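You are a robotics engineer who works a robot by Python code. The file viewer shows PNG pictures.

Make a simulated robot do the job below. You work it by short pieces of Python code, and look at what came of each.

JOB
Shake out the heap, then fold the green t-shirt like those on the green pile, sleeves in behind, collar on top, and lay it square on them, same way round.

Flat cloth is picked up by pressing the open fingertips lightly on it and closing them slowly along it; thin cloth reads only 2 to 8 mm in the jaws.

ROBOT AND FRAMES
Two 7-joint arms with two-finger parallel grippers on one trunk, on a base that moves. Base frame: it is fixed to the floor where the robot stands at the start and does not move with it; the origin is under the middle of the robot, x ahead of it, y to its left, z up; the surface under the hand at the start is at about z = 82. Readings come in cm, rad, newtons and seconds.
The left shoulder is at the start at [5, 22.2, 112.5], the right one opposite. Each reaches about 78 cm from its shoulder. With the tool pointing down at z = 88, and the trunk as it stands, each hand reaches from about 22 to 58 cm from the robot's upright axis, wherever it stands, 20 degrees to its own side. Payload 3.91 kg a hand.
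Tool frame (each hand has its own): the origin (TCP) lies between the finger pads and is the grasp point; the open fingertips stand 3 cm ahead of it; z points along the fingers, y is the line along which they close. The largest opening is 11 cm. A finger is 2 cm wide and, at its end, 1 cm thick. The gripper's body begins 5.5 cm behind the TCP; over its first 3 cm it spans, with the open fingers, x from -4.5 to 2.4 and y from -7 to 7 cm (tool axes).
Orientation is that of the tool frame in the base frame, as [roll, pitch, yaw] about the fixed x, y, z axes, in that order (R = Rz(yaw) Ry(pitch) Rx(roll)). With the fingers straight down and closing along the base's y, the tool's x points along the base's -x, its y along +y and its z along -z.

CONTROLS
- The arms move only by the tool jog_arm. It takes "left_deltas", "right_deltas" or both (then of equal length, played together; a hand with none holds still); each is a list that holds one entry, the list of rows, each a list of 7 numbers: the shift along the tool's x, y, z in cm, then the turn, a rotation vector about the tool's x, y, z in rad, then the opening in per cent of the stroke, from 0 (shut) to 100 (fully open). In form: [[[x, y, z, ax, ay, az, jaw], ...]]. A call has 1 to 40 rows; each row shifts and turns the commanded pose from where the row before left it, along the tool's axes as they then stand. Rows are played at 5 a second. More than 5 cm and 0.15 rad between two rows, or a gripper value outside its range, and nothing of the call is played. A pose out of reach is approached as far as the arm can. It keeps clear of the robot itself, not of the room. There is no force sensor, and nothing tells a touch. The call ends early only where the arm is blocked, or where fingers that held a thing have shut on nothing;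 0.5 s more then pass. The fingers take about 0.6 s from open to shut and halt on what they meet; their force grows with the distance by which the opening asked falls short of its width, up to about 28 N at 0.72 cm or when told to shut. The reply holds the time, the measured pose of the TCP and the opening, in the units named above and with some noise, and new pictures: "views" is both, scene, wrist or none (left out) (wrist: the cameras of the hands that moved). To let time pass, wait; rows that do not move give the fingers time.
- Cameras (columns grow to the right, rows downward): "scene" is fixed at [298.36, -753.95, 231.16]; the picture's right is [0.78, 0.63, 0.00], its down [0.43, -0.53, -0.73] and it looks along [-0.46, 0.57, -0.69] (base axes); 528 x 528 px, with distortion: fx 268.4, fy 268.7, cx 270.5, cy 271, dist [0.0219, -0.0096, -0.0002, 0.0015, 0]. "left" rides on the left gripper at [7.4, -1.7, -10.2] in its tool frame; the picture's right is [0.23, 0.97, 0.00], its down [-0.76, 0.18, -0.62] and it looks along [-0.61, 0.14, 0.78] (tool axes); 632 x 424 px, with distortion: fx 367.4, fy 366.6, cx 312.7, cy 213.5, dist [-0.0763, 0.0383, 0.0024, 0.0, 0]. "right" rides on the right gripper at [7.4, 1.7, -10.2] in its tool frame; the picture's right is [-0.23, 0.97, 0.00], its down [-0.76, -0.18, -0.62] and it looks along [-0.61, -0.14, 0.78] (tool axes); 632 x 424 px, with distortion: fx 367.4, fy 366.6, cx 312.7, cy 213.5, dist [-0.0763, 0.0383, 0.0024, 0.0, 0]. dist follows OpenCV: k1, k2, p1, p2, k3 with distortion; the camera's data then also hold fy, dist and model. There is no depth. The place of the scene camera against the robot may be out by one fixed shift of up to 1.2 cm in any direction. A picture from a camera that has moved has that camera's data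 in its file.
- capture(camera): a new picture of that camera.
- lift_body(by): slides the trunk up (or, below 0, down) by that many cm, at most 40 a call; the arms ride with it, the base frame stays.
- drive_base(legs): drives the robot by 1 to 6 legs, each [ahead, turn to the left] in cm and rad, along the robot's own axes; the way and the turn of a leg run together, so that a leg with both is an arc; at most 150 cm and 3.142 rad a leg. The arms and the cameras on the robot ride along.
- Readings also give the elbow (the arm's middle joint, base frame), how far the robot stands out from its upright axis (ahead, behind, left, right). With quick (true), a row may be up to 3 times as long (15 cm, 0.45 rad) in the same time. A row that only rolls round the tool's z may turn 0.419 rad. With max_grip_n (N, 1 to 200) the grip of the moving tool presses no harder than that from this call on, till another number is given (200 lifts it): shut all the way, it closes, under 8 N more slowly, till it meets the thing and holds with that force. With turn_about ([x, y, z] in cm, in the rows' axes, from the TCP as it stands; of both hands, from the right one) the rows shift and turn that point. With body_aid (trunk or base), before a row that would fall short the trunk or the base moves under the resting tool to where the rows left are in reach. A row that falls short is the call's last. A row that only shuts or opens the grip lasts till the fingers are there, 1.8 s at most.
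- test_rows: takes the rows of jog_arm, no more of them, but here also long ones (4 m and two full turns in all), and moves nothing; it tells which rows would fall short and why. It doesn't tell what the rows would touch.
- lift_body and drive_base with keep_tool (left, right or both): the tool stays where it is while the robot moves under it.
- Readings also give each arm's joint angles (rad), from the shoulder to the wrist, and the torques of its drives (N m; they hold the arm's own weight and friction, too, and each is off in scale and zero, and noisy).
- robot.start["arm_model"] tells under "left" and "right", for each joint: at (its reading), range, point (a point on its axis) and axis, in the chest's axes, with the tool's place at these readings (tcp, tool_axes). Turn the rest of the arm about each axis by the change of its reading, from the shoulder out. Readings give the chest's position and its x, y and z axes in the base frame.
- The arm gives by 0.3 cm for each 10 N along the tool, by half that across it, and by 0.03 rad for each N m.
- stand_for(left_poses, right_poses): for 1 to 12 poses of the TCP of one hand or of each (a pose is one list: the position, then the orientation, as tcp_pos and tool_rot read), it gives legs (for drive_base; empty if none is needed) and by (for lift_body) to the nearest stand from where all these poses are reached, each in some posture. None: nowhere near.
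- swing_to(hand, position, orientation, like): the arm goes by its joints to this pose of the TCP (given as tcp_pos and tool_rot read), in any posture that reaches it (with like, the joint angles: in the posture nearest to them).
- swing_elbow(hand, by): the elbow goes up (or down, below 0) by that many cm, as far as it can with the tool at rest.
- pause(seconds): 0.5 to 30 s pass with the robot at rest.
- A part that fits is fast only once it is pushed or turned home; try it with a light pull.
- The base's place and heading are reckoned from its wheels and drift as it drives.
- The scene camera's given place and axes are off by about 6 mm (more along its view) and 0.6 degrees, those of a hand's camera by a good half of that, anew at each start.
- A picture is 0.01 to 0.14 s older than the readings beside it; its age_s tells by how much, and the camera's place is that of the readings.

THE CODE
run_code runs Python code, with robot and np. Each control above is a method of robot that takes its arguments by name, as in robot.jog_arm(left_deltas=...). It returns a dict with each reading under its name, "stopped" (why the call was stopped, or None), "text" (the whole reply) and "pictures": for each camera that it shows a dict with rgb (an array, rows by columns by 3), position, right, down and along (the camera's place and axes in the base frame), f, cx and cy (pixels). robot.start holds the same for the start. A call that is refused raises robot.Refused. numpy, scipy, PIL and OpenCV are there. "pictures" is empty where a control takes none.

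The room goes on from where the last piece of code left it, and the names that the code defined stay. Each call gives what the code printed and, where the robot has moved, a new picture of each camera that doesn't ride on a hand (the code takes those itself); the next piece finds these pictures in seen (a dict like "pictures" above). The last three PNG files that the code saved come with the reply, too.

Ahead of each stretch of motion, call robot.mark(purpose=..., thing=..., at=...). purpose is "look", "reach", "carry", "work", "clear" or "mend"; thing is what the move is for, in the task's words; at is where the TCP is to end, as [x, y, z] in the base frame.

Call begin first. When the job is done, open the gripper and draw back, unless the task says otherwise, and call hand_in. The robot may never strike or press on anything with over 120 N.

Request:
begin()

```text
The code runs in /workdir/runs/start0.
clock: 0.0
left_tcp_pos: [44.47, 13.69, 109.69]
left_tool_rot: [3.142, -0.002, 3.14]
left_opening: 11.0
left_joint angles: [2.061, 0.585, -1.712, 1.607, -1.157, 1.691, -2.124]
left_joint torques: [12.13, -0.7, 7.27, -2.75, 0.02, 0.03, -0.01]
left_elbow: [28.0, 37.0, 124.5]
right_tcp_pos: [44.1, -23.15, 106.36]
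right_tool_rot: [-3.141, 0.0, 3.142]
right_opening: 11.0
right_joint angles: [2.021, 0.86, -1.749, 1.724, -1.258, 1.689, -2.285]
right_joint torques: [10.76, -1.88, 5.76, -1.53, 0.16, -0.04, 0.13]
right_elbow: [24.0, -43.5, 121.3]
trunk travel left (down, up): [-36.7, 11.5]
robot x, y, heading: [0.14, 0.12, 0.001]
stands out: [49.0, 29.0, 44.0, 50.0]
chest position: [0.0, 0.0, 112.52]
chest axes: [[1.0, 0.0, 0.0], [0.0, 1.0, 0.0], [0.0, 0.0, 1.0]]
at 0 s; pictures: scene
```

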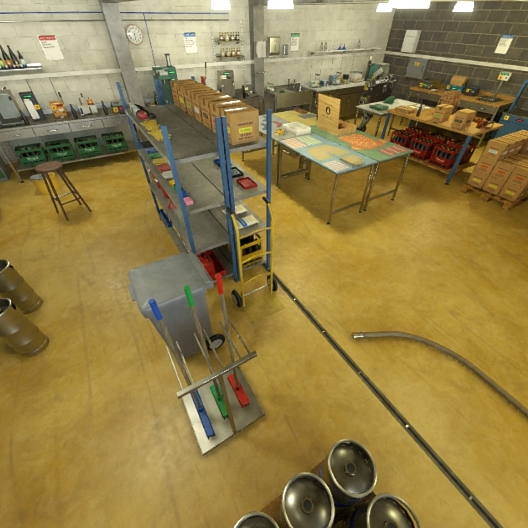

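```python
from PIL import Image
import cv2
print(robot.start.keys())
print(robot.start['text'])
print(robot.start['arm_model'])
P={}
for c in ['scene','left','right']:
    r=robot.capture(camera=c)
    p=r['pictures'][c]; P[c]=p
    print(c,{k:v for k,v in p.items() if k!='rgb'})
    im=Image.fromarray(p['rgb'])
    if c=='scene':
        im=im.crop((260,40,460,200)).resize((1200,960),Image.LANCZOS)
    else: im=im.resize((1264,848),Image.LANCZOS)
    im.save(f'{c}.png')
```

```text
dict_keys(['stopped', 'text', 'clock', 'left_tcp_pos', 'left_tool_rot', 'left_opening', 'left_joint angles', 'left_joint torques', 'left_elbow', 'right_tcp_pos', 'right_tool_rot', 'right_opening', 'right_joint angles', 'right_joint torques', 'right_elbow', 'trunk travel left (down, up)', 'robot x, y, heading', 'stands out', 'chest position', 'chest axes', 'pictures', 'arm_model'])
clock: 0.0
left_tcp_pos: [44.47, 13.69, 109.69]
left_tool_rot: [3.142, -0.002, 3.14]
left_opening: 11.0
left_joint angles: [2.061, 0.585, -1.712, 1.607, -1.157, 1.691, -2.124]
left_joint torques: [12.13, -0.7, 7.27, -2.75, 0.02, 0.03, -0.01]
left_elbow: [28.0, 37.0, 124.5]
right_tcp_pos: [44.1, -23.15, 106.36]
right_tool_rot: [-3.141, 0.0, 3.142]
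right_opening: 11.0
right_joint angles: [2.021, 0.86, -1.749, 1.724, -1.258, 1.689, -2.285]
right_joint torques: [10.76, -1.88, 5.76, -1.53, 0.16, -0.04, 0.13]
right_elbow: [24.0, -43.5, 121.3]
trunk travel left (down, up): [-36.7, 11.5]
robot x, y, heading: [0.14, 0.12, 0.001]
stands out: [49.0, 29.0, 44.0, 50.0]
chest position: [0.0, 0.0, 112.52]
chest axes: [[1.0, 0.0, 0.0], [0.0, 1.0, 0.0], [0.0, 0.0, 1.0]]
{'left': {'at': [2.06158, 0.58451, -1.71234, 1.60762, -1.15768, 1.69053, -2.12389], 'range': [[-1.15192, 2.96706], [-0.40143, 2.56563], [-2.56563, 2.56563], [0.03491, 2.51327], [-2.86234, 2.86234], [-2.00713, 2.00713], [-3.00197, 3.00197]], 'point': [[5.0, 15.78, 0.0], [5.0, 22.22, 0.0], [11.57, 27.15, 3.51], [27.99, 36.99, 11.97], [34.3, 30.24, 13.85], [44.49, 13.69, 16.18], [44.49, 13.69, 10.68]], 'axis': [[0.0, -1.0, 0.0], [-0.4714, 0.0, 0.8819], [-0.7355, -0.5518, -0.3931], [0.3981, 0.1176, -0.9098], [-0.5208, 0.8454, -0.1186], [0.8515, 0.5244, -0.001], [0.0013, -0.0002, 1.0]], 'slides': [False, False, False, False, False, False, False], 'tcp': [44.47, 13.69, -2.82], 'tool_axes': [[-1.0, 0.001, 0.0013], [0.001, 1.0, 0.0002], [-0.0013, 0.0002, -1.0]]}, 'right': {'at': [2.02092, 0.85992, -1.74882, 1.72456, -1.25768, 1.68965, -2.28411], 'range': [[-1.15192, 2.96706], [-0.40143, 2.56563], [-2.56563, 2.56563], [0.03491, 2.51327], [-2.86234, 2.86234], [-2.00713, 2.00713], [-3.00197, 3.00197]], 'point': [[5.0, -15.78, 0.0], [5.0, -22.22, 0.0], [10.25, -28.99, 2.53], [23.98, -43.49, 8.78], [31.36, -37.87, 10.49], [44.08, -23.17, 12.84], [44.09, -23.16, 7.34]], 'axis': [[0.0, -1.0, 0.0], [0.4351, 0.0, -0.9004], [0.5876, -0.7577, 0.2839], [-0.3074, 0.1155, 0.9445], [0.6497, 0.7508, 0.1196], [-0.7562, 0.6544, 0.0], [0.0007, 0.0008, -1.0]], 'slides': [False, False, False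, False, False, False, False], 'tcp': [44.1, -23.15, -6.16], 'tool_axes': [[-1.0, 0.0, -0.0007], [0.0, 1.0, 0.0008], [0.0007, 0.0008, -1.0]]}}
scene {'position': array([ 298.36, -753.95,  231.16]), 'right': array([0.7777, 0.6286, 0.    ]), 'down': array([ 0.4311, -0.5333, -0.7278]), 'along': array([-0.4575,  0.5661, -0.6858]), 'f': 268.4, 'cx': 270.5, 'cy': 271.0, 'fy': 268.7, 'dist': array([ 0.0219, -0.0096, -0.0002,  0.0015,  0.    ]), 'model': 'radial', 'age_s': 0.05}
left {'position': array([ 37.06,  11.89, 119.78]), 'right': array([-2.252e-01,  9.743e-01, -4.000e-04]), 'down': array([0.7619, 0.1764, 0.6233]), 'along': array([ 0.6072,  0.1401, -0.782 ]), 'f': 367.4, 'cx': 312.7, 'cy': 213.5, 'fy': 366.6, 'dist': array([-0.0763,  0.0383,  0.0024,  0.    ,  0.    ]), 'model': 'radial', 'age_s': 0.038}
right {'position': array([ 36.71, -21.48, 116.42]), 'right': array([2.282e-01, 9.736e-01, 7.000e-04]), 'down': array([ 0.76  , -0.1786,  0.625 ]), 'along': array([ 0.6085, -0.1421, -0.7807]), 'f': 367.4, 'cx': 312.7, 'cy': 213.5, 'fy': 366.6, 'dist': array([-0.0763,  0.0383,  0.0024,  0.    ,  0.    ]), 'model': 'radial', 'age_s': 0.044}
at 0 s; pictures: scene.png, left.png, right.png
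```

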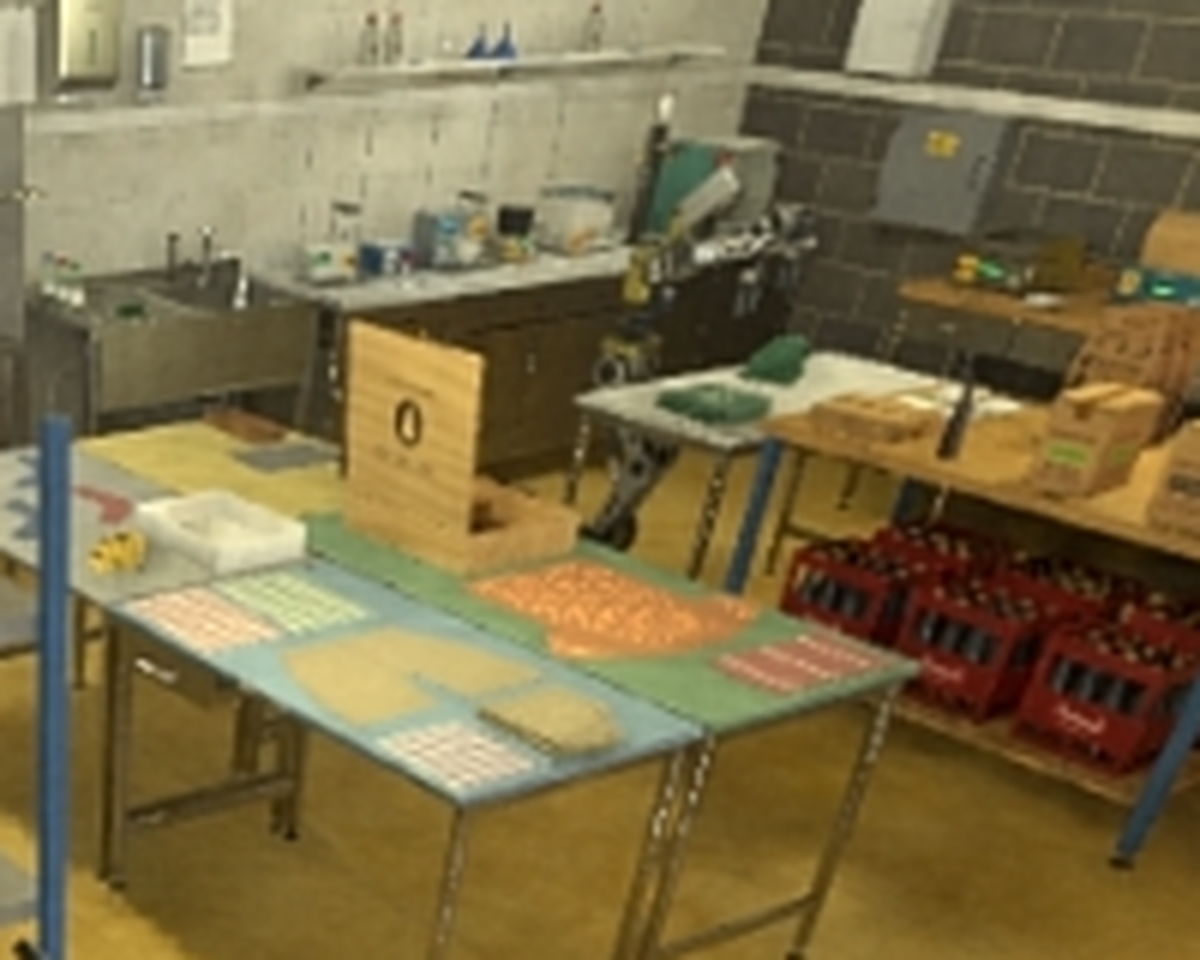

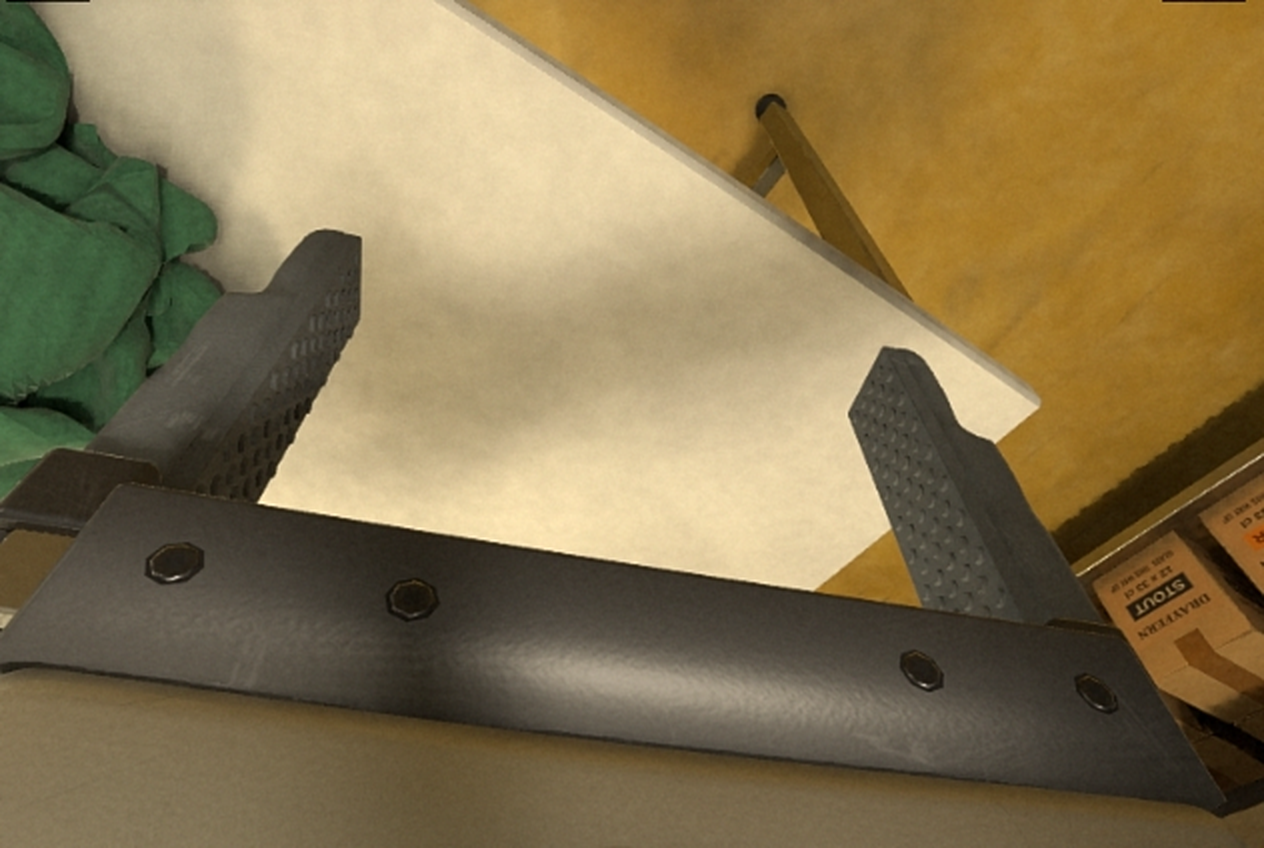

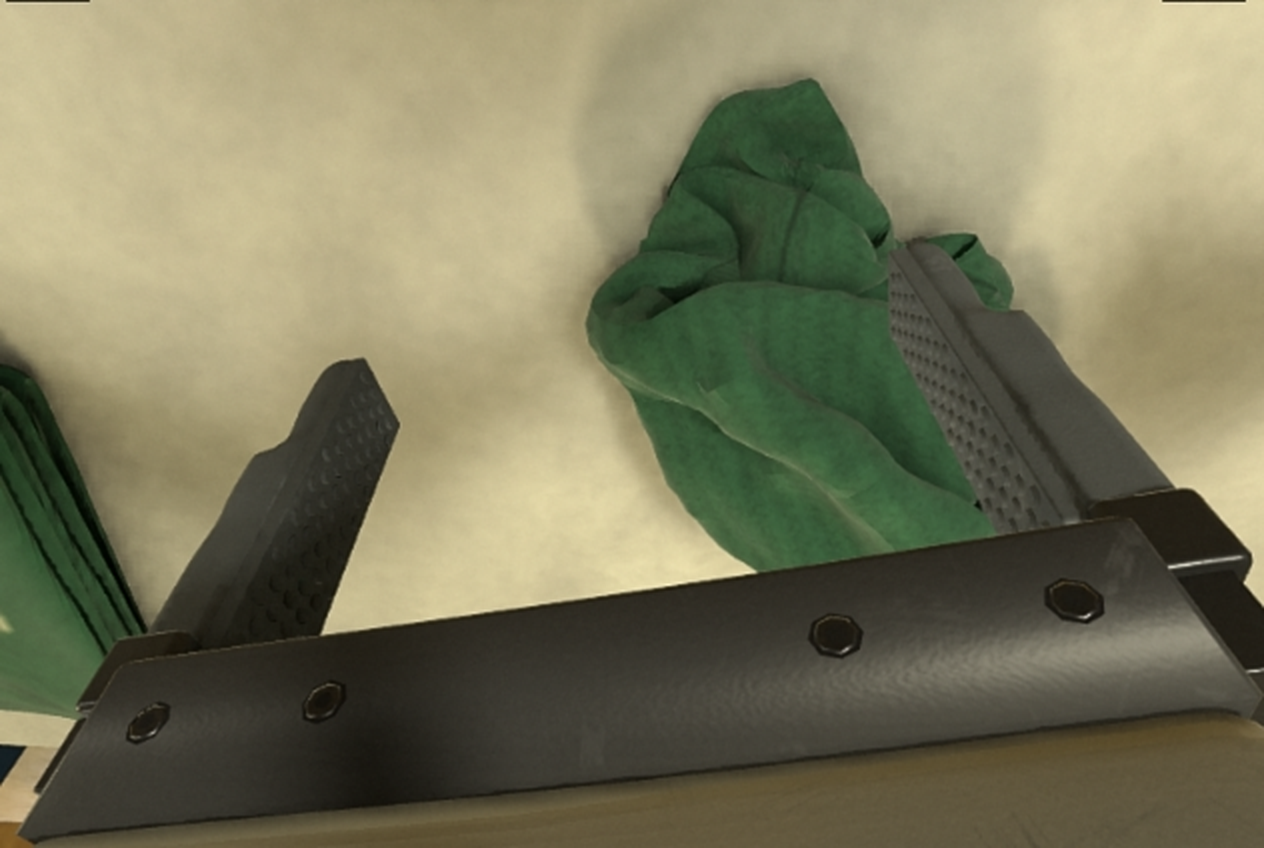

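```python
from scipy.spatial.transform import Rotation as Rot, Slerp
from PIL import ImageDraw
import pickle
def Kof(p): return np.array([[p['f'],0,p['cx']],[0,p['fy'],p['cy']],[0,0,1.]])
def Rof(p): return np.array([p['right'],p['down'],p['along']])
def proj(p,X):
    X=np.asarray(X,float); sh=X.shape[:-1]
    Y=(X.reshape(-1,3)-p['position'])@Rof(p).T
    z=Y[:,2]; x=Y[:,0]/z; y=Y[:,1]/z
    k1,k2,p1,p2,k3=p['dist']; r2=x*x+y*y
    d=1+k1*r2+k2*r2*r2+k3*r2**3
    xd=x*d+2*p1*x*y+p2*(r2+2*x*x); yd=y*d+p1*(r2+2*y*y)+2*p2*x*y
    uv=np.stack([p['f']*xd+p['cx'],p['fy']*yd+p['cy']],-1)
    uv[(z<=0.5)|(r2>2.0)]=-1e4
    return uv.reshape(sh+(2,))
def ray(p,uv):
    uv=np.asarray(uv,float).reshape(-1,1,2)
    n=cv2.undistortPoints(uv,Kof(p),np.asarray(p['dist'],float)).reshape(-1,2)
    d=np.c_[n,np.ones(len(n))]@Rof(p)
    return d/np.linalg.norm(d,axis=1)[:,None]
def bp(p,uv,z=82.):
    d=ray(p,uv); t=(z-p['position'][2])/d[:,2]
    o=p['position']+d*t[:,None]
    return o[0] if len(o)==1 else o
def tri(obs):
    A=np.zeros((3,3)); b=np.zeros(3)
    for p,uv in obs:
        d=ray(p,uv)[0]; M=np.eye(3)-np.outer(d,d); A+=M; b+=M@p['position']
    X=np.linalg.solve(A,b)
    return X,[np.round(proj(p,X)-uv,1) for p,uv in obs]
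# gripper masks in the hand pictures
def gmask(cam,opened=True):
    m=np.ones((424,632),np.uint8)
    if cam=='left':
        polys=[[(0,245),(25,222),(45,220),(110,143),(135,140),(150,112),(183,112),(185,165),(135,250),(460,300),(420,208),(440,170),(462,172),(482,210),(500,217),(545,305),(565,310),(620,400),(632,400),(632,424),(0,424)]]
    else:
        polys=[[(0,400),(35,345),(55,315),(75,310),(125,222),(143,215),(160,180),(185,175),(203,212),(165,313),(490,263),(440,168),(440,120),(475,116),(492,150),(515,152),(590,240),(602,242),(632,280),(632,424),(0,424)]]
    for q in polys: cv2.fillPoly(m,[np.array(q,np.int32)],0)
    m[:3]=0
    return cv2.erode(m,np.ones((5,5),np.uint8))
def ortho(ps,z=82.,xr=(10,110),yr=(-80,80),s=8,masks=None,grid=True,name='ortho.png',blend='last'):
    xs=np.arange(xr[1],xr[0],-1/s); ys=np.arange(yr[1],yr[0],-1/s)
    Y,X=np.meshgrid(ys,xs); G=np.stack([X,Y,np.full_like(X,z)],-1)
    out=np.zeros(X.shape+(3,),np.uint8)
    for i,p in enumerate(ps):
        uv=proj(p,G).astype(np.float32)
        im=cv2.remap(p['rgb'],uv[...,0],uv[...,1],cv2.INTER_CUBIC)
        m=masks[i] if masks is not None else (gmask(p['cam']) if p.get('cam') in('left','right') else np.ones(p['rgb'].shape[:2],np.uint8))
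        mm=cv2.remap(m,uv[...,0],uv[...,1],cv2.INTER_NEAREST)>0
        out[mm]=im[mm]
    raw=out.copy()
    I=Image.fromarray(out)
    if grid:
        d=ImageDraw.Draw(I,'RGBA')
        for x in range(int(np.ceil(xr[0]/10)*10),int(xr[1])+1,10):
            d.line([(0,(xr[1]-x)*s),(I.width,(xr[1]-x)*s)],fill=(255,0,0,70)); d.text((2,(xr[1]-x)*s-11),f'x{x}',fill=(255,60,60,255))
        for y in range(int(np.ceil(yr[0]/10)*10),int(yr[1])+1,10):
            d.line([((yr[1]-y)*s,0),((yr[1]-y)*s,I.height)],fill=(255,0,0,70)); d.text(((yr[1]-y)*s+2,2),f'y{y}',fill=(255,60,60,255))
    if name: I.save(name)
    return raw
for c in P: P[c]['cam']=c
ortho([P['left'],P['right']])
ortho([P['scene']],xr=(-40,160),yr=(-120,120),s=4,name='o2.png')
```

```text
at 0 s; pictures: ortho.png, o2.png
```

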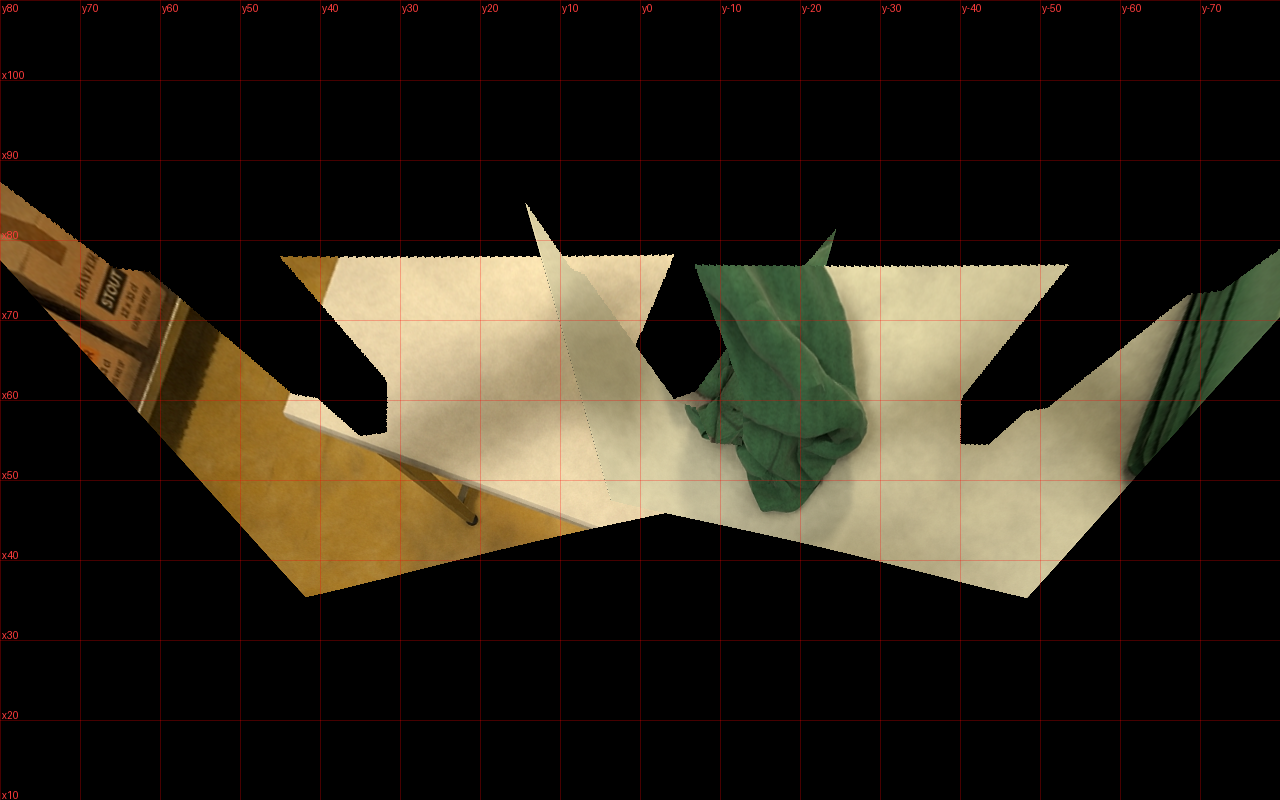

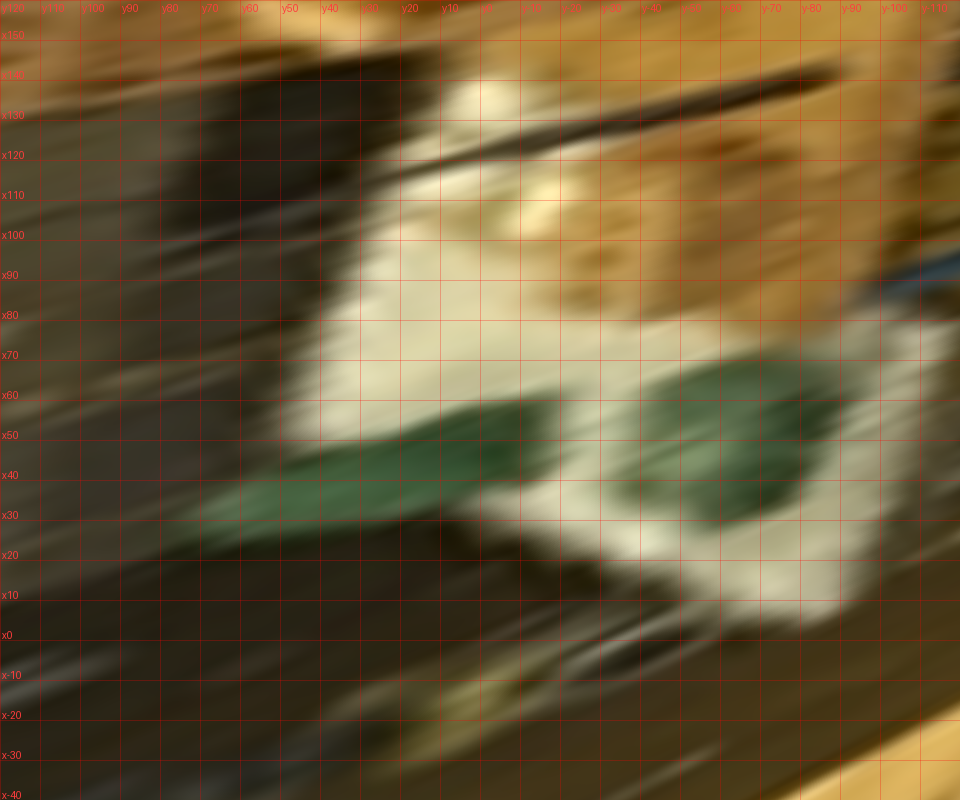

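```python
TH=-0.353
def Rz(a): return Rot.from_euler('z',a).as_matrix()
def Ry(a): return Rot.from_euler('y',a).as_matrix()
def Rx(a): return Rot.from_euler('x',a).as_matrix()
RD=np.diag([-1.,1,-1])
ST={}
def upd(r):
    ST['r']=r
    for h in('left','right'):
        if h+'_tcp_pos' in r:
            ST[h]=(np.array(r[h+'_tcp_pos'],float),Rot.from_euler('xyz',r[h+'_tool_rot']).as_matrix())
    return r
upd(robot.start)
JAW={'left':100.,'right':100.}
def rows_from(p0,R0,seq):
    rows=[];p=p0;R=R0
    for q,S,j in seq:
        rows.append(list(R.T@(q-p))+list(Rot.from_matrix(R.T@S).as_rotvec())+[float(np.clip(j,0,100))])
        p=q;R=S
    return [[float(round(v,5)) for v in r] for r in rows]
def lin(p0,R0,j0,p1,R1,j1,n,ease=False):
    rv=Rot.from_matrix(R0.T@R1).as_rotvec(); out=[]
    for i in range(1,n+1):
        t=i/n
        if ease: t=0.5*t+0.5*(t*t*(3-2*t))
        out.append((p0+(p1-p0)*t,R0@Rot.from_rotvec(rv*t).as_matrix(),j0+(j1-j0)*t))
    return out
for z,x in [(125,38),(130,36),(135,36),(140,36)]:
    kw={}
    for h,y in(('left',18),('right',-22)):
        kw[h+'_deltas']=[rows_from(*ST[h],lin(*ST[h],100,np.array([x,y,z-11.]),RD,100,8))]
    r=robot.test_rows(**kw); print(z,r['text'])
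```

```text
125 every row is in reach
130 every row is in reach
135 every row is in reach
140 every row is in reach
at 0 s; pictures: scene
```

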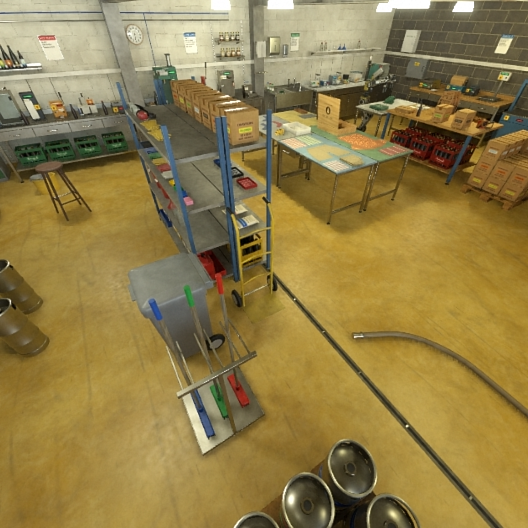

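```python
def cap(c):
    p=robot.capture(camera=c)['pictures'][c]; p['cam']=c; return p
def show(p,name,k=2,rot=True):
    im=Image.fromarray(p['rgb'])
    if rot: im=im.rotate(180)
    im.resize((im.width*k,im.height*k),Image.LANCZOS).save(name)
robot.mark(purpose='look',thing='heap and green pile',at=[36,-26,138])
upd(robot.lift_body(by=11))
kw={}
for h,y in(('left',14),('right',-26)):
    kw[h+'_deltas']=[rows_from(*ST[h],lin(*ST[h],100,np.array([36,y,138.]),RD,100,6))]
r=upd(robot.jog_arm(**kw)); print(r['text'])
A0=[cap('left'),cap('right')]
r=upd(robot.drive_base(legs=[[0,-0.353]])); print(r['text'])
A1=[cap('left'),cap('right')]
show(A1[0],'l.png');show(A1[1],'r.png')
ortho(A0+A1,xr=(0,150),yr=(-120,70),s=6)
```

```text
clock: 3.7
left_tcp_pos: [36.01, 13.96, 138.13]
left_tool_rot: [3.14, -0.002, 3.14]
left_opening: 11.0
left_joint angles: [2.52, 0.524, -1.756, 1.45, -0.771, 1.957, -2.133]
left_joint torques: [8.67, -0.72, 5.23, -4.17, -0.03, -0.04, 0.05]
left_elbow: [20.9, 35.4, 145.0]
right_tcp_pos: [36.03, -26.03, 138.14]
right_tool_rot: [3.14, 0.0, 3.142]
right_opening: 11.0
right_joint angles: [2.688, 0.763, -2.014, 1.482, -0.822, 2.014, -2.431]
right_joint torques: [7.53, -4.18, 4.38, -2.77, 0.1, -0.16, 0.19]
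right_elbow: [15.7, -41.5, 143.6]
left joints allow a turn about the tool's z of: [0.873, -5.585]
right joints allow a turn about the tool's z of: [5.585, -0.524]
trunk travel left (down, up): [-47.7, 0.5]
robot x, y, heading: [0.15, 0.12, 0.001]
stands out: [41.0, 29.0, 42.0, 49.0]
chest position: [0.05, -0.02, 123.49]
chest axes: [[1.0, 0.0, -0.0004], [0.0, 1.0, 0.0002], [0.0004, -0.0002, 1.0]]
clock: 5.5
left_tcp_pos: [38.55, 0.25, 138.07]
left_tool_rot: [3.142, -0.002, 2.775]
left_opening: 11.0
left_joint angles: [2.519, 0.525, -1.756, 1.456, -0.771, 1.955, -2.131]
left_joint torques: [9.35, -0.8, 5.13, -4.51, 0.02, 0.04, -0.01]
left_elbow: [32.2, 25.7, 145.0]
right_tcp_pos: [24.35, -37.16, 138.09]
right_tool_rot: [3.142, 0.0, 2.777]
right_opening: 11.0
right_joint angles: [2.686, 0.764, -2.012, 1.484, -0.826, 2.012, -2.429]
right_joint torques: [8.32, -3.79, 4.29, -2.6, 0.17, -0.03, 0.2]
right_elbow: [-0.1, -44.4, 143.5]
trunk travel left (down, up): [-47.7, 0.6]
robot x, y, heading: [-0.22, 0.18, -0.369]
stands out: [41.0, 29.0, 42.0, 49.0]
chest position: [-0.01, -0.02, 123.49]
chest axes: [[0.9342, -0.3568, 0.0], [0.3568, 0.9342, 0.0002], [-0.0001, -0.0001, 1.0]]
at 6 s; pictures: scene, l.png, r.png, ortho.png
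```

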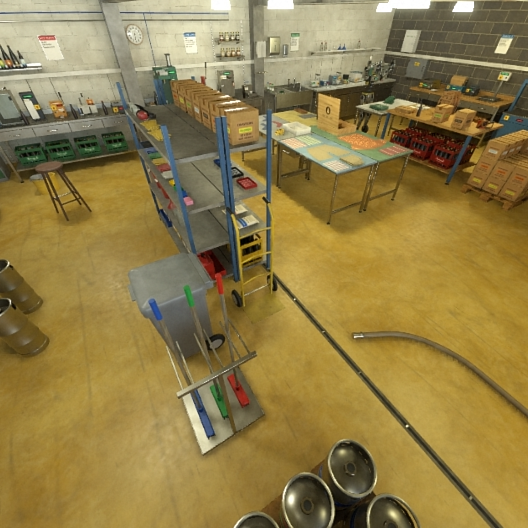

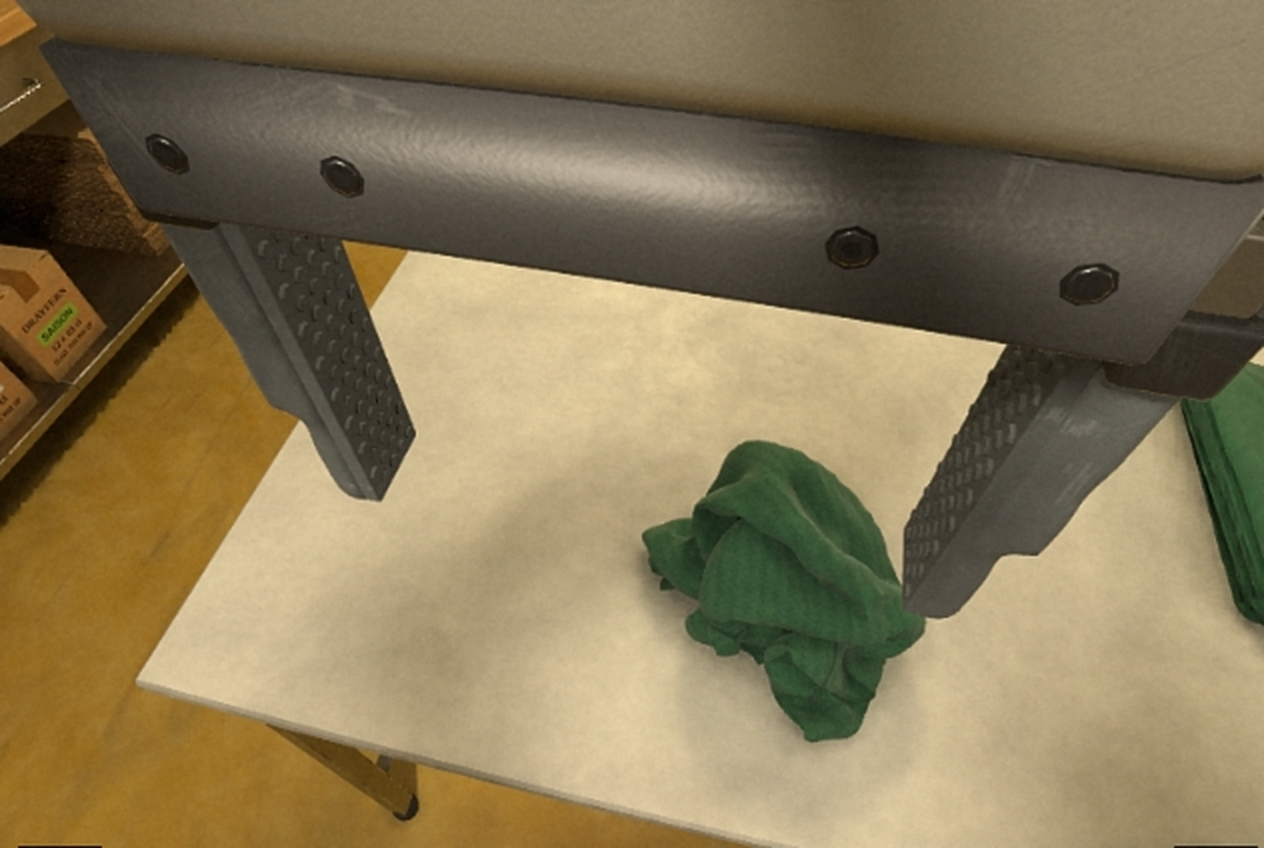

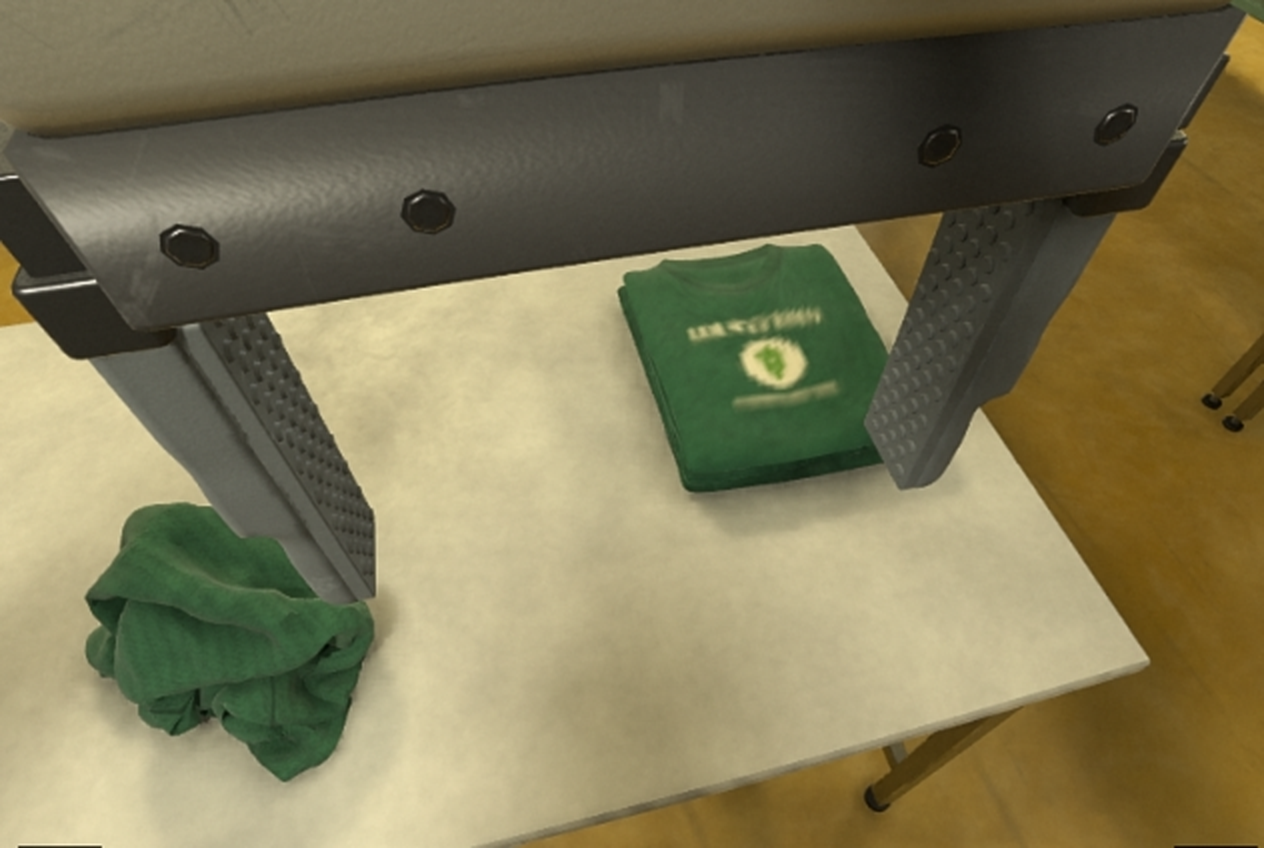

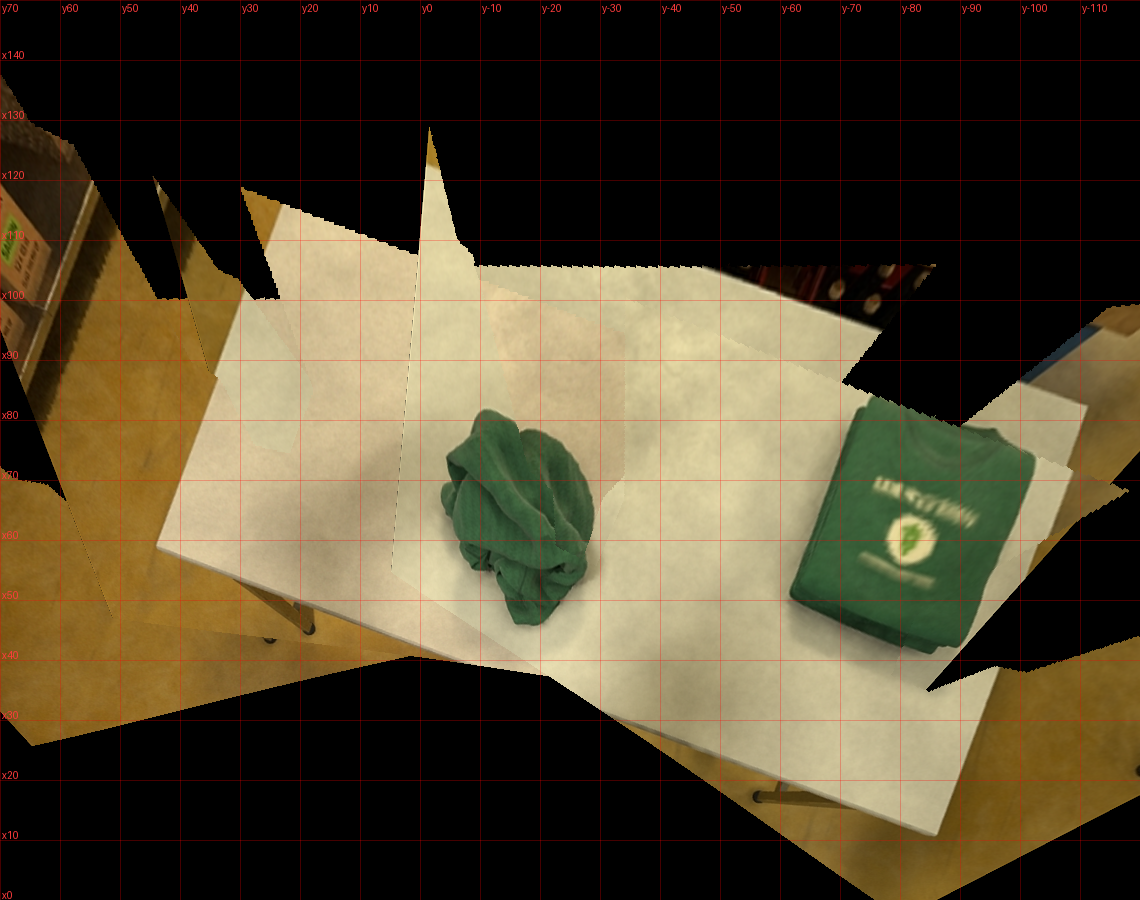

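```python
TH=-0.354
RT=Rz(TH)  # table frame -> base frame
def toT(p):
    q=dict(p)
    for k in('position','right','down','along'): q[k]=RT.T@np.asarray(p[k],float)
    return q
def cap(c):
    p=robot.capture(camera=c)['pictures'][c]; p=toT(p); p['cam']=c; return p
def upd(r):
    ST['r']=r
    for h in('left','right'):
        if h+'_tcp_pos' in r:
            ST[h]=(RT.T@np.array(r[h+'_tcp_pos'],float),RT.T@Rot.from_euler('xyz',r[h+'_tool_rot']).as_matrix())
    return r
upd(ST['r'])
def mark(purpose,thing,at): robot.mark(purpose=purpose,thing=thing,at=[float(round(v,1)) for v in RT@np.asarray(at,float)])
A0=[toT(p) for p in A0];A1=[toT(p) for p in A1];AS=[toT(P['left']),toT(P['right'])]
show(A0[1],'r.png'); show(A0[0],'l.png')
ortho([A0[1],A1[1]],z=87,xr=(55,120),yr=(-85,-25),s=14)
```

```text
at 6 s; pictures: r.png, l.png, ortho.png
```

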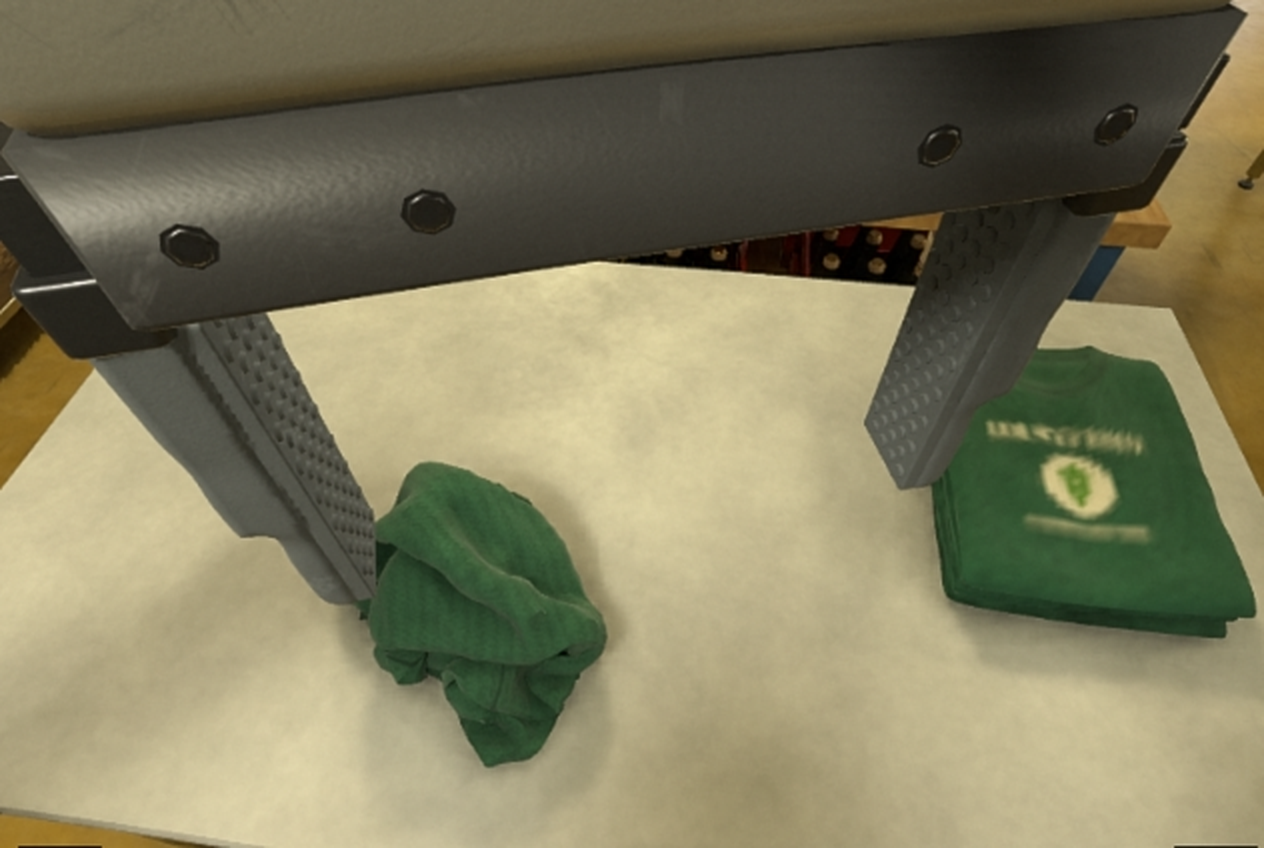

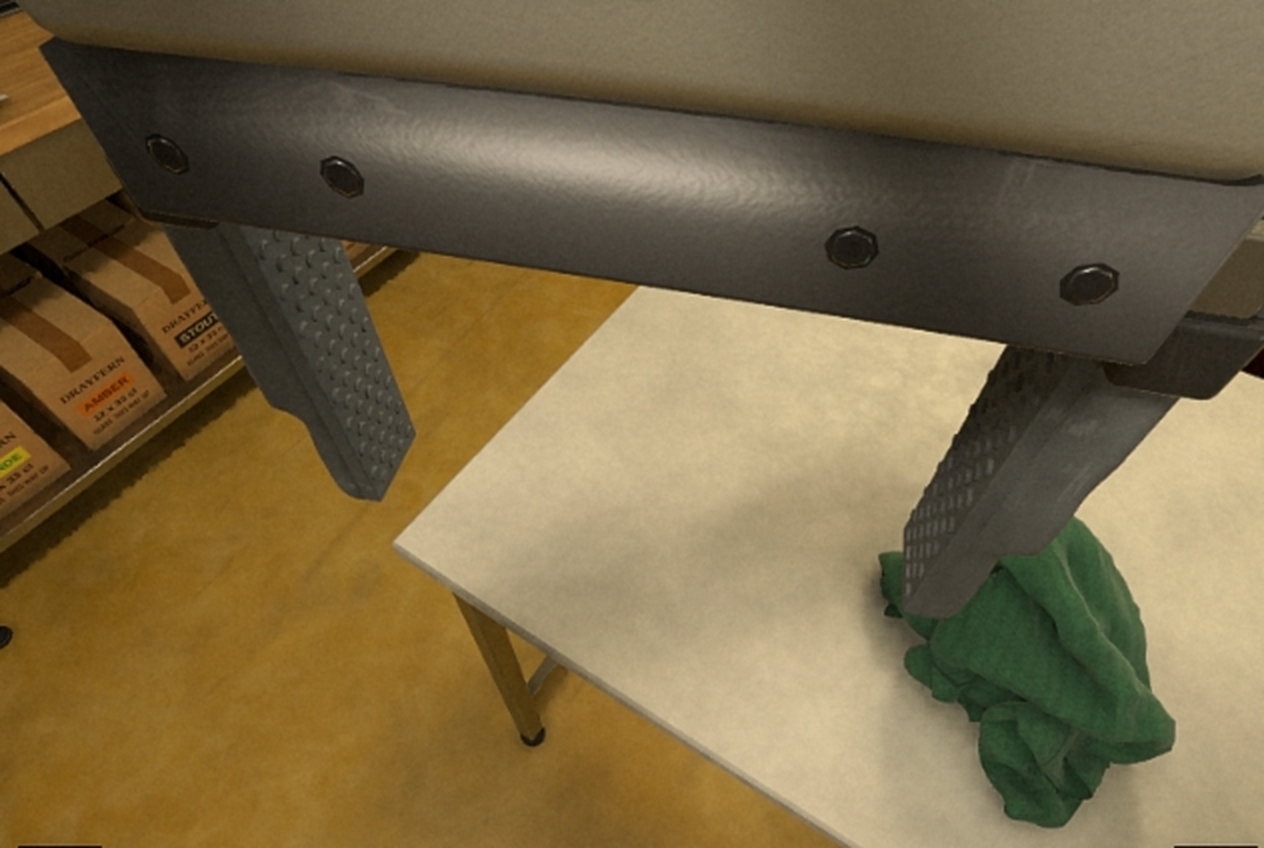

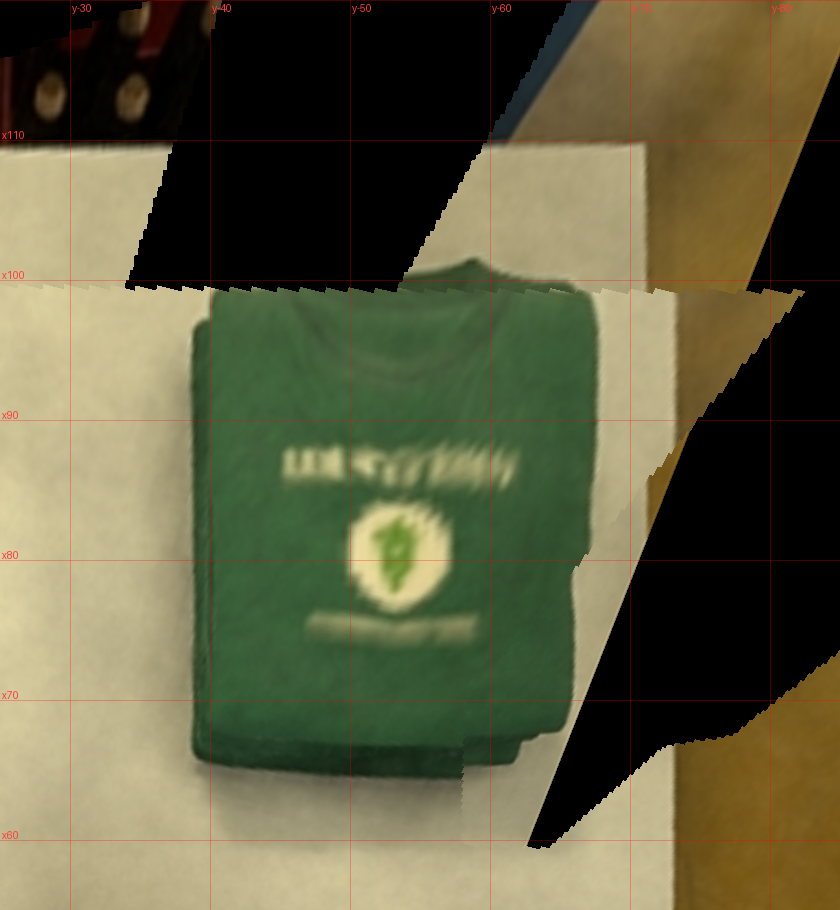

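```python
def D(X,Y,k=2): return np.array([631-(X-(k-1)/2)/k,423-(Y-(k-1)/2)/k])
print('logo',tri([(A0[1],D(1079,485)),(A1[1],D(773,363))]))
print('collar R',tri([(A0[1],D(1089,347)),(A1[1],D(772,244))]))
print('table corner L',tri([(A0[0],D(393,543)),(A1[0],D(137,682)),(AS[0],np.array([1041/2,403/2]))]))
print('heap near tip',tri([(A0[1],D(489,766)),(A1[1],D(286,780)),(A1[0],D(812,741)),(AS[1],np.array([812/2,79/2]))]))
def crop(p,box,name,k=4,gain=1.6,rot=True):
    # box in displayed (rotated, 2x) coordinates
    im=Image.fromarray(p['rgb'])
    if rot: im=im.rotate(180)
    b=[int(v/2) for v in box]
    im=im.crop(b); im=im.resize((im.width*k,im.height*k),Image.BICUBIC)
    a=np.clip(np.asarray(im).astype(float)*gain,0,255).astype(np.uint8)
    I=Image.fromarray(a)
    if name: I.save(name)
    return I
crop(A1[0],(620,420,960,760),'a.png',6,1.9)
crop(A1[1],(60,470,400,810),'b.png',6,1.9)
crop(AS[1],(230,260,720,790),'c.png',4,1.9)
```

```text
logo (array([ 84.41307922, -55.62187294,  82.07238521]), [array([ 0.1, -0.2]), array([-0.1,  0.1])])
collar R (array([113.92534821, -67.46334808,  75.49421385]), [array([-0.4,  0.5]), array([ 0.1, -0.6])])
table corner L (array([39.69476262, 62.63455788, 81.16607676]), [array([-1. , -0.2]), array([ 3.7, -1.6]), array([-3.4,  0.7])])
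heap near tip (array([48.44246081,  1.09155973, 82.9348022 ]), [array([-1.1, -0.8]), array([ 2.9, -1.1]), array([0.8, 1. ]), array([-4.6, -0.3])])
at 6 s; pictures: a.png, b.png, c.png
```

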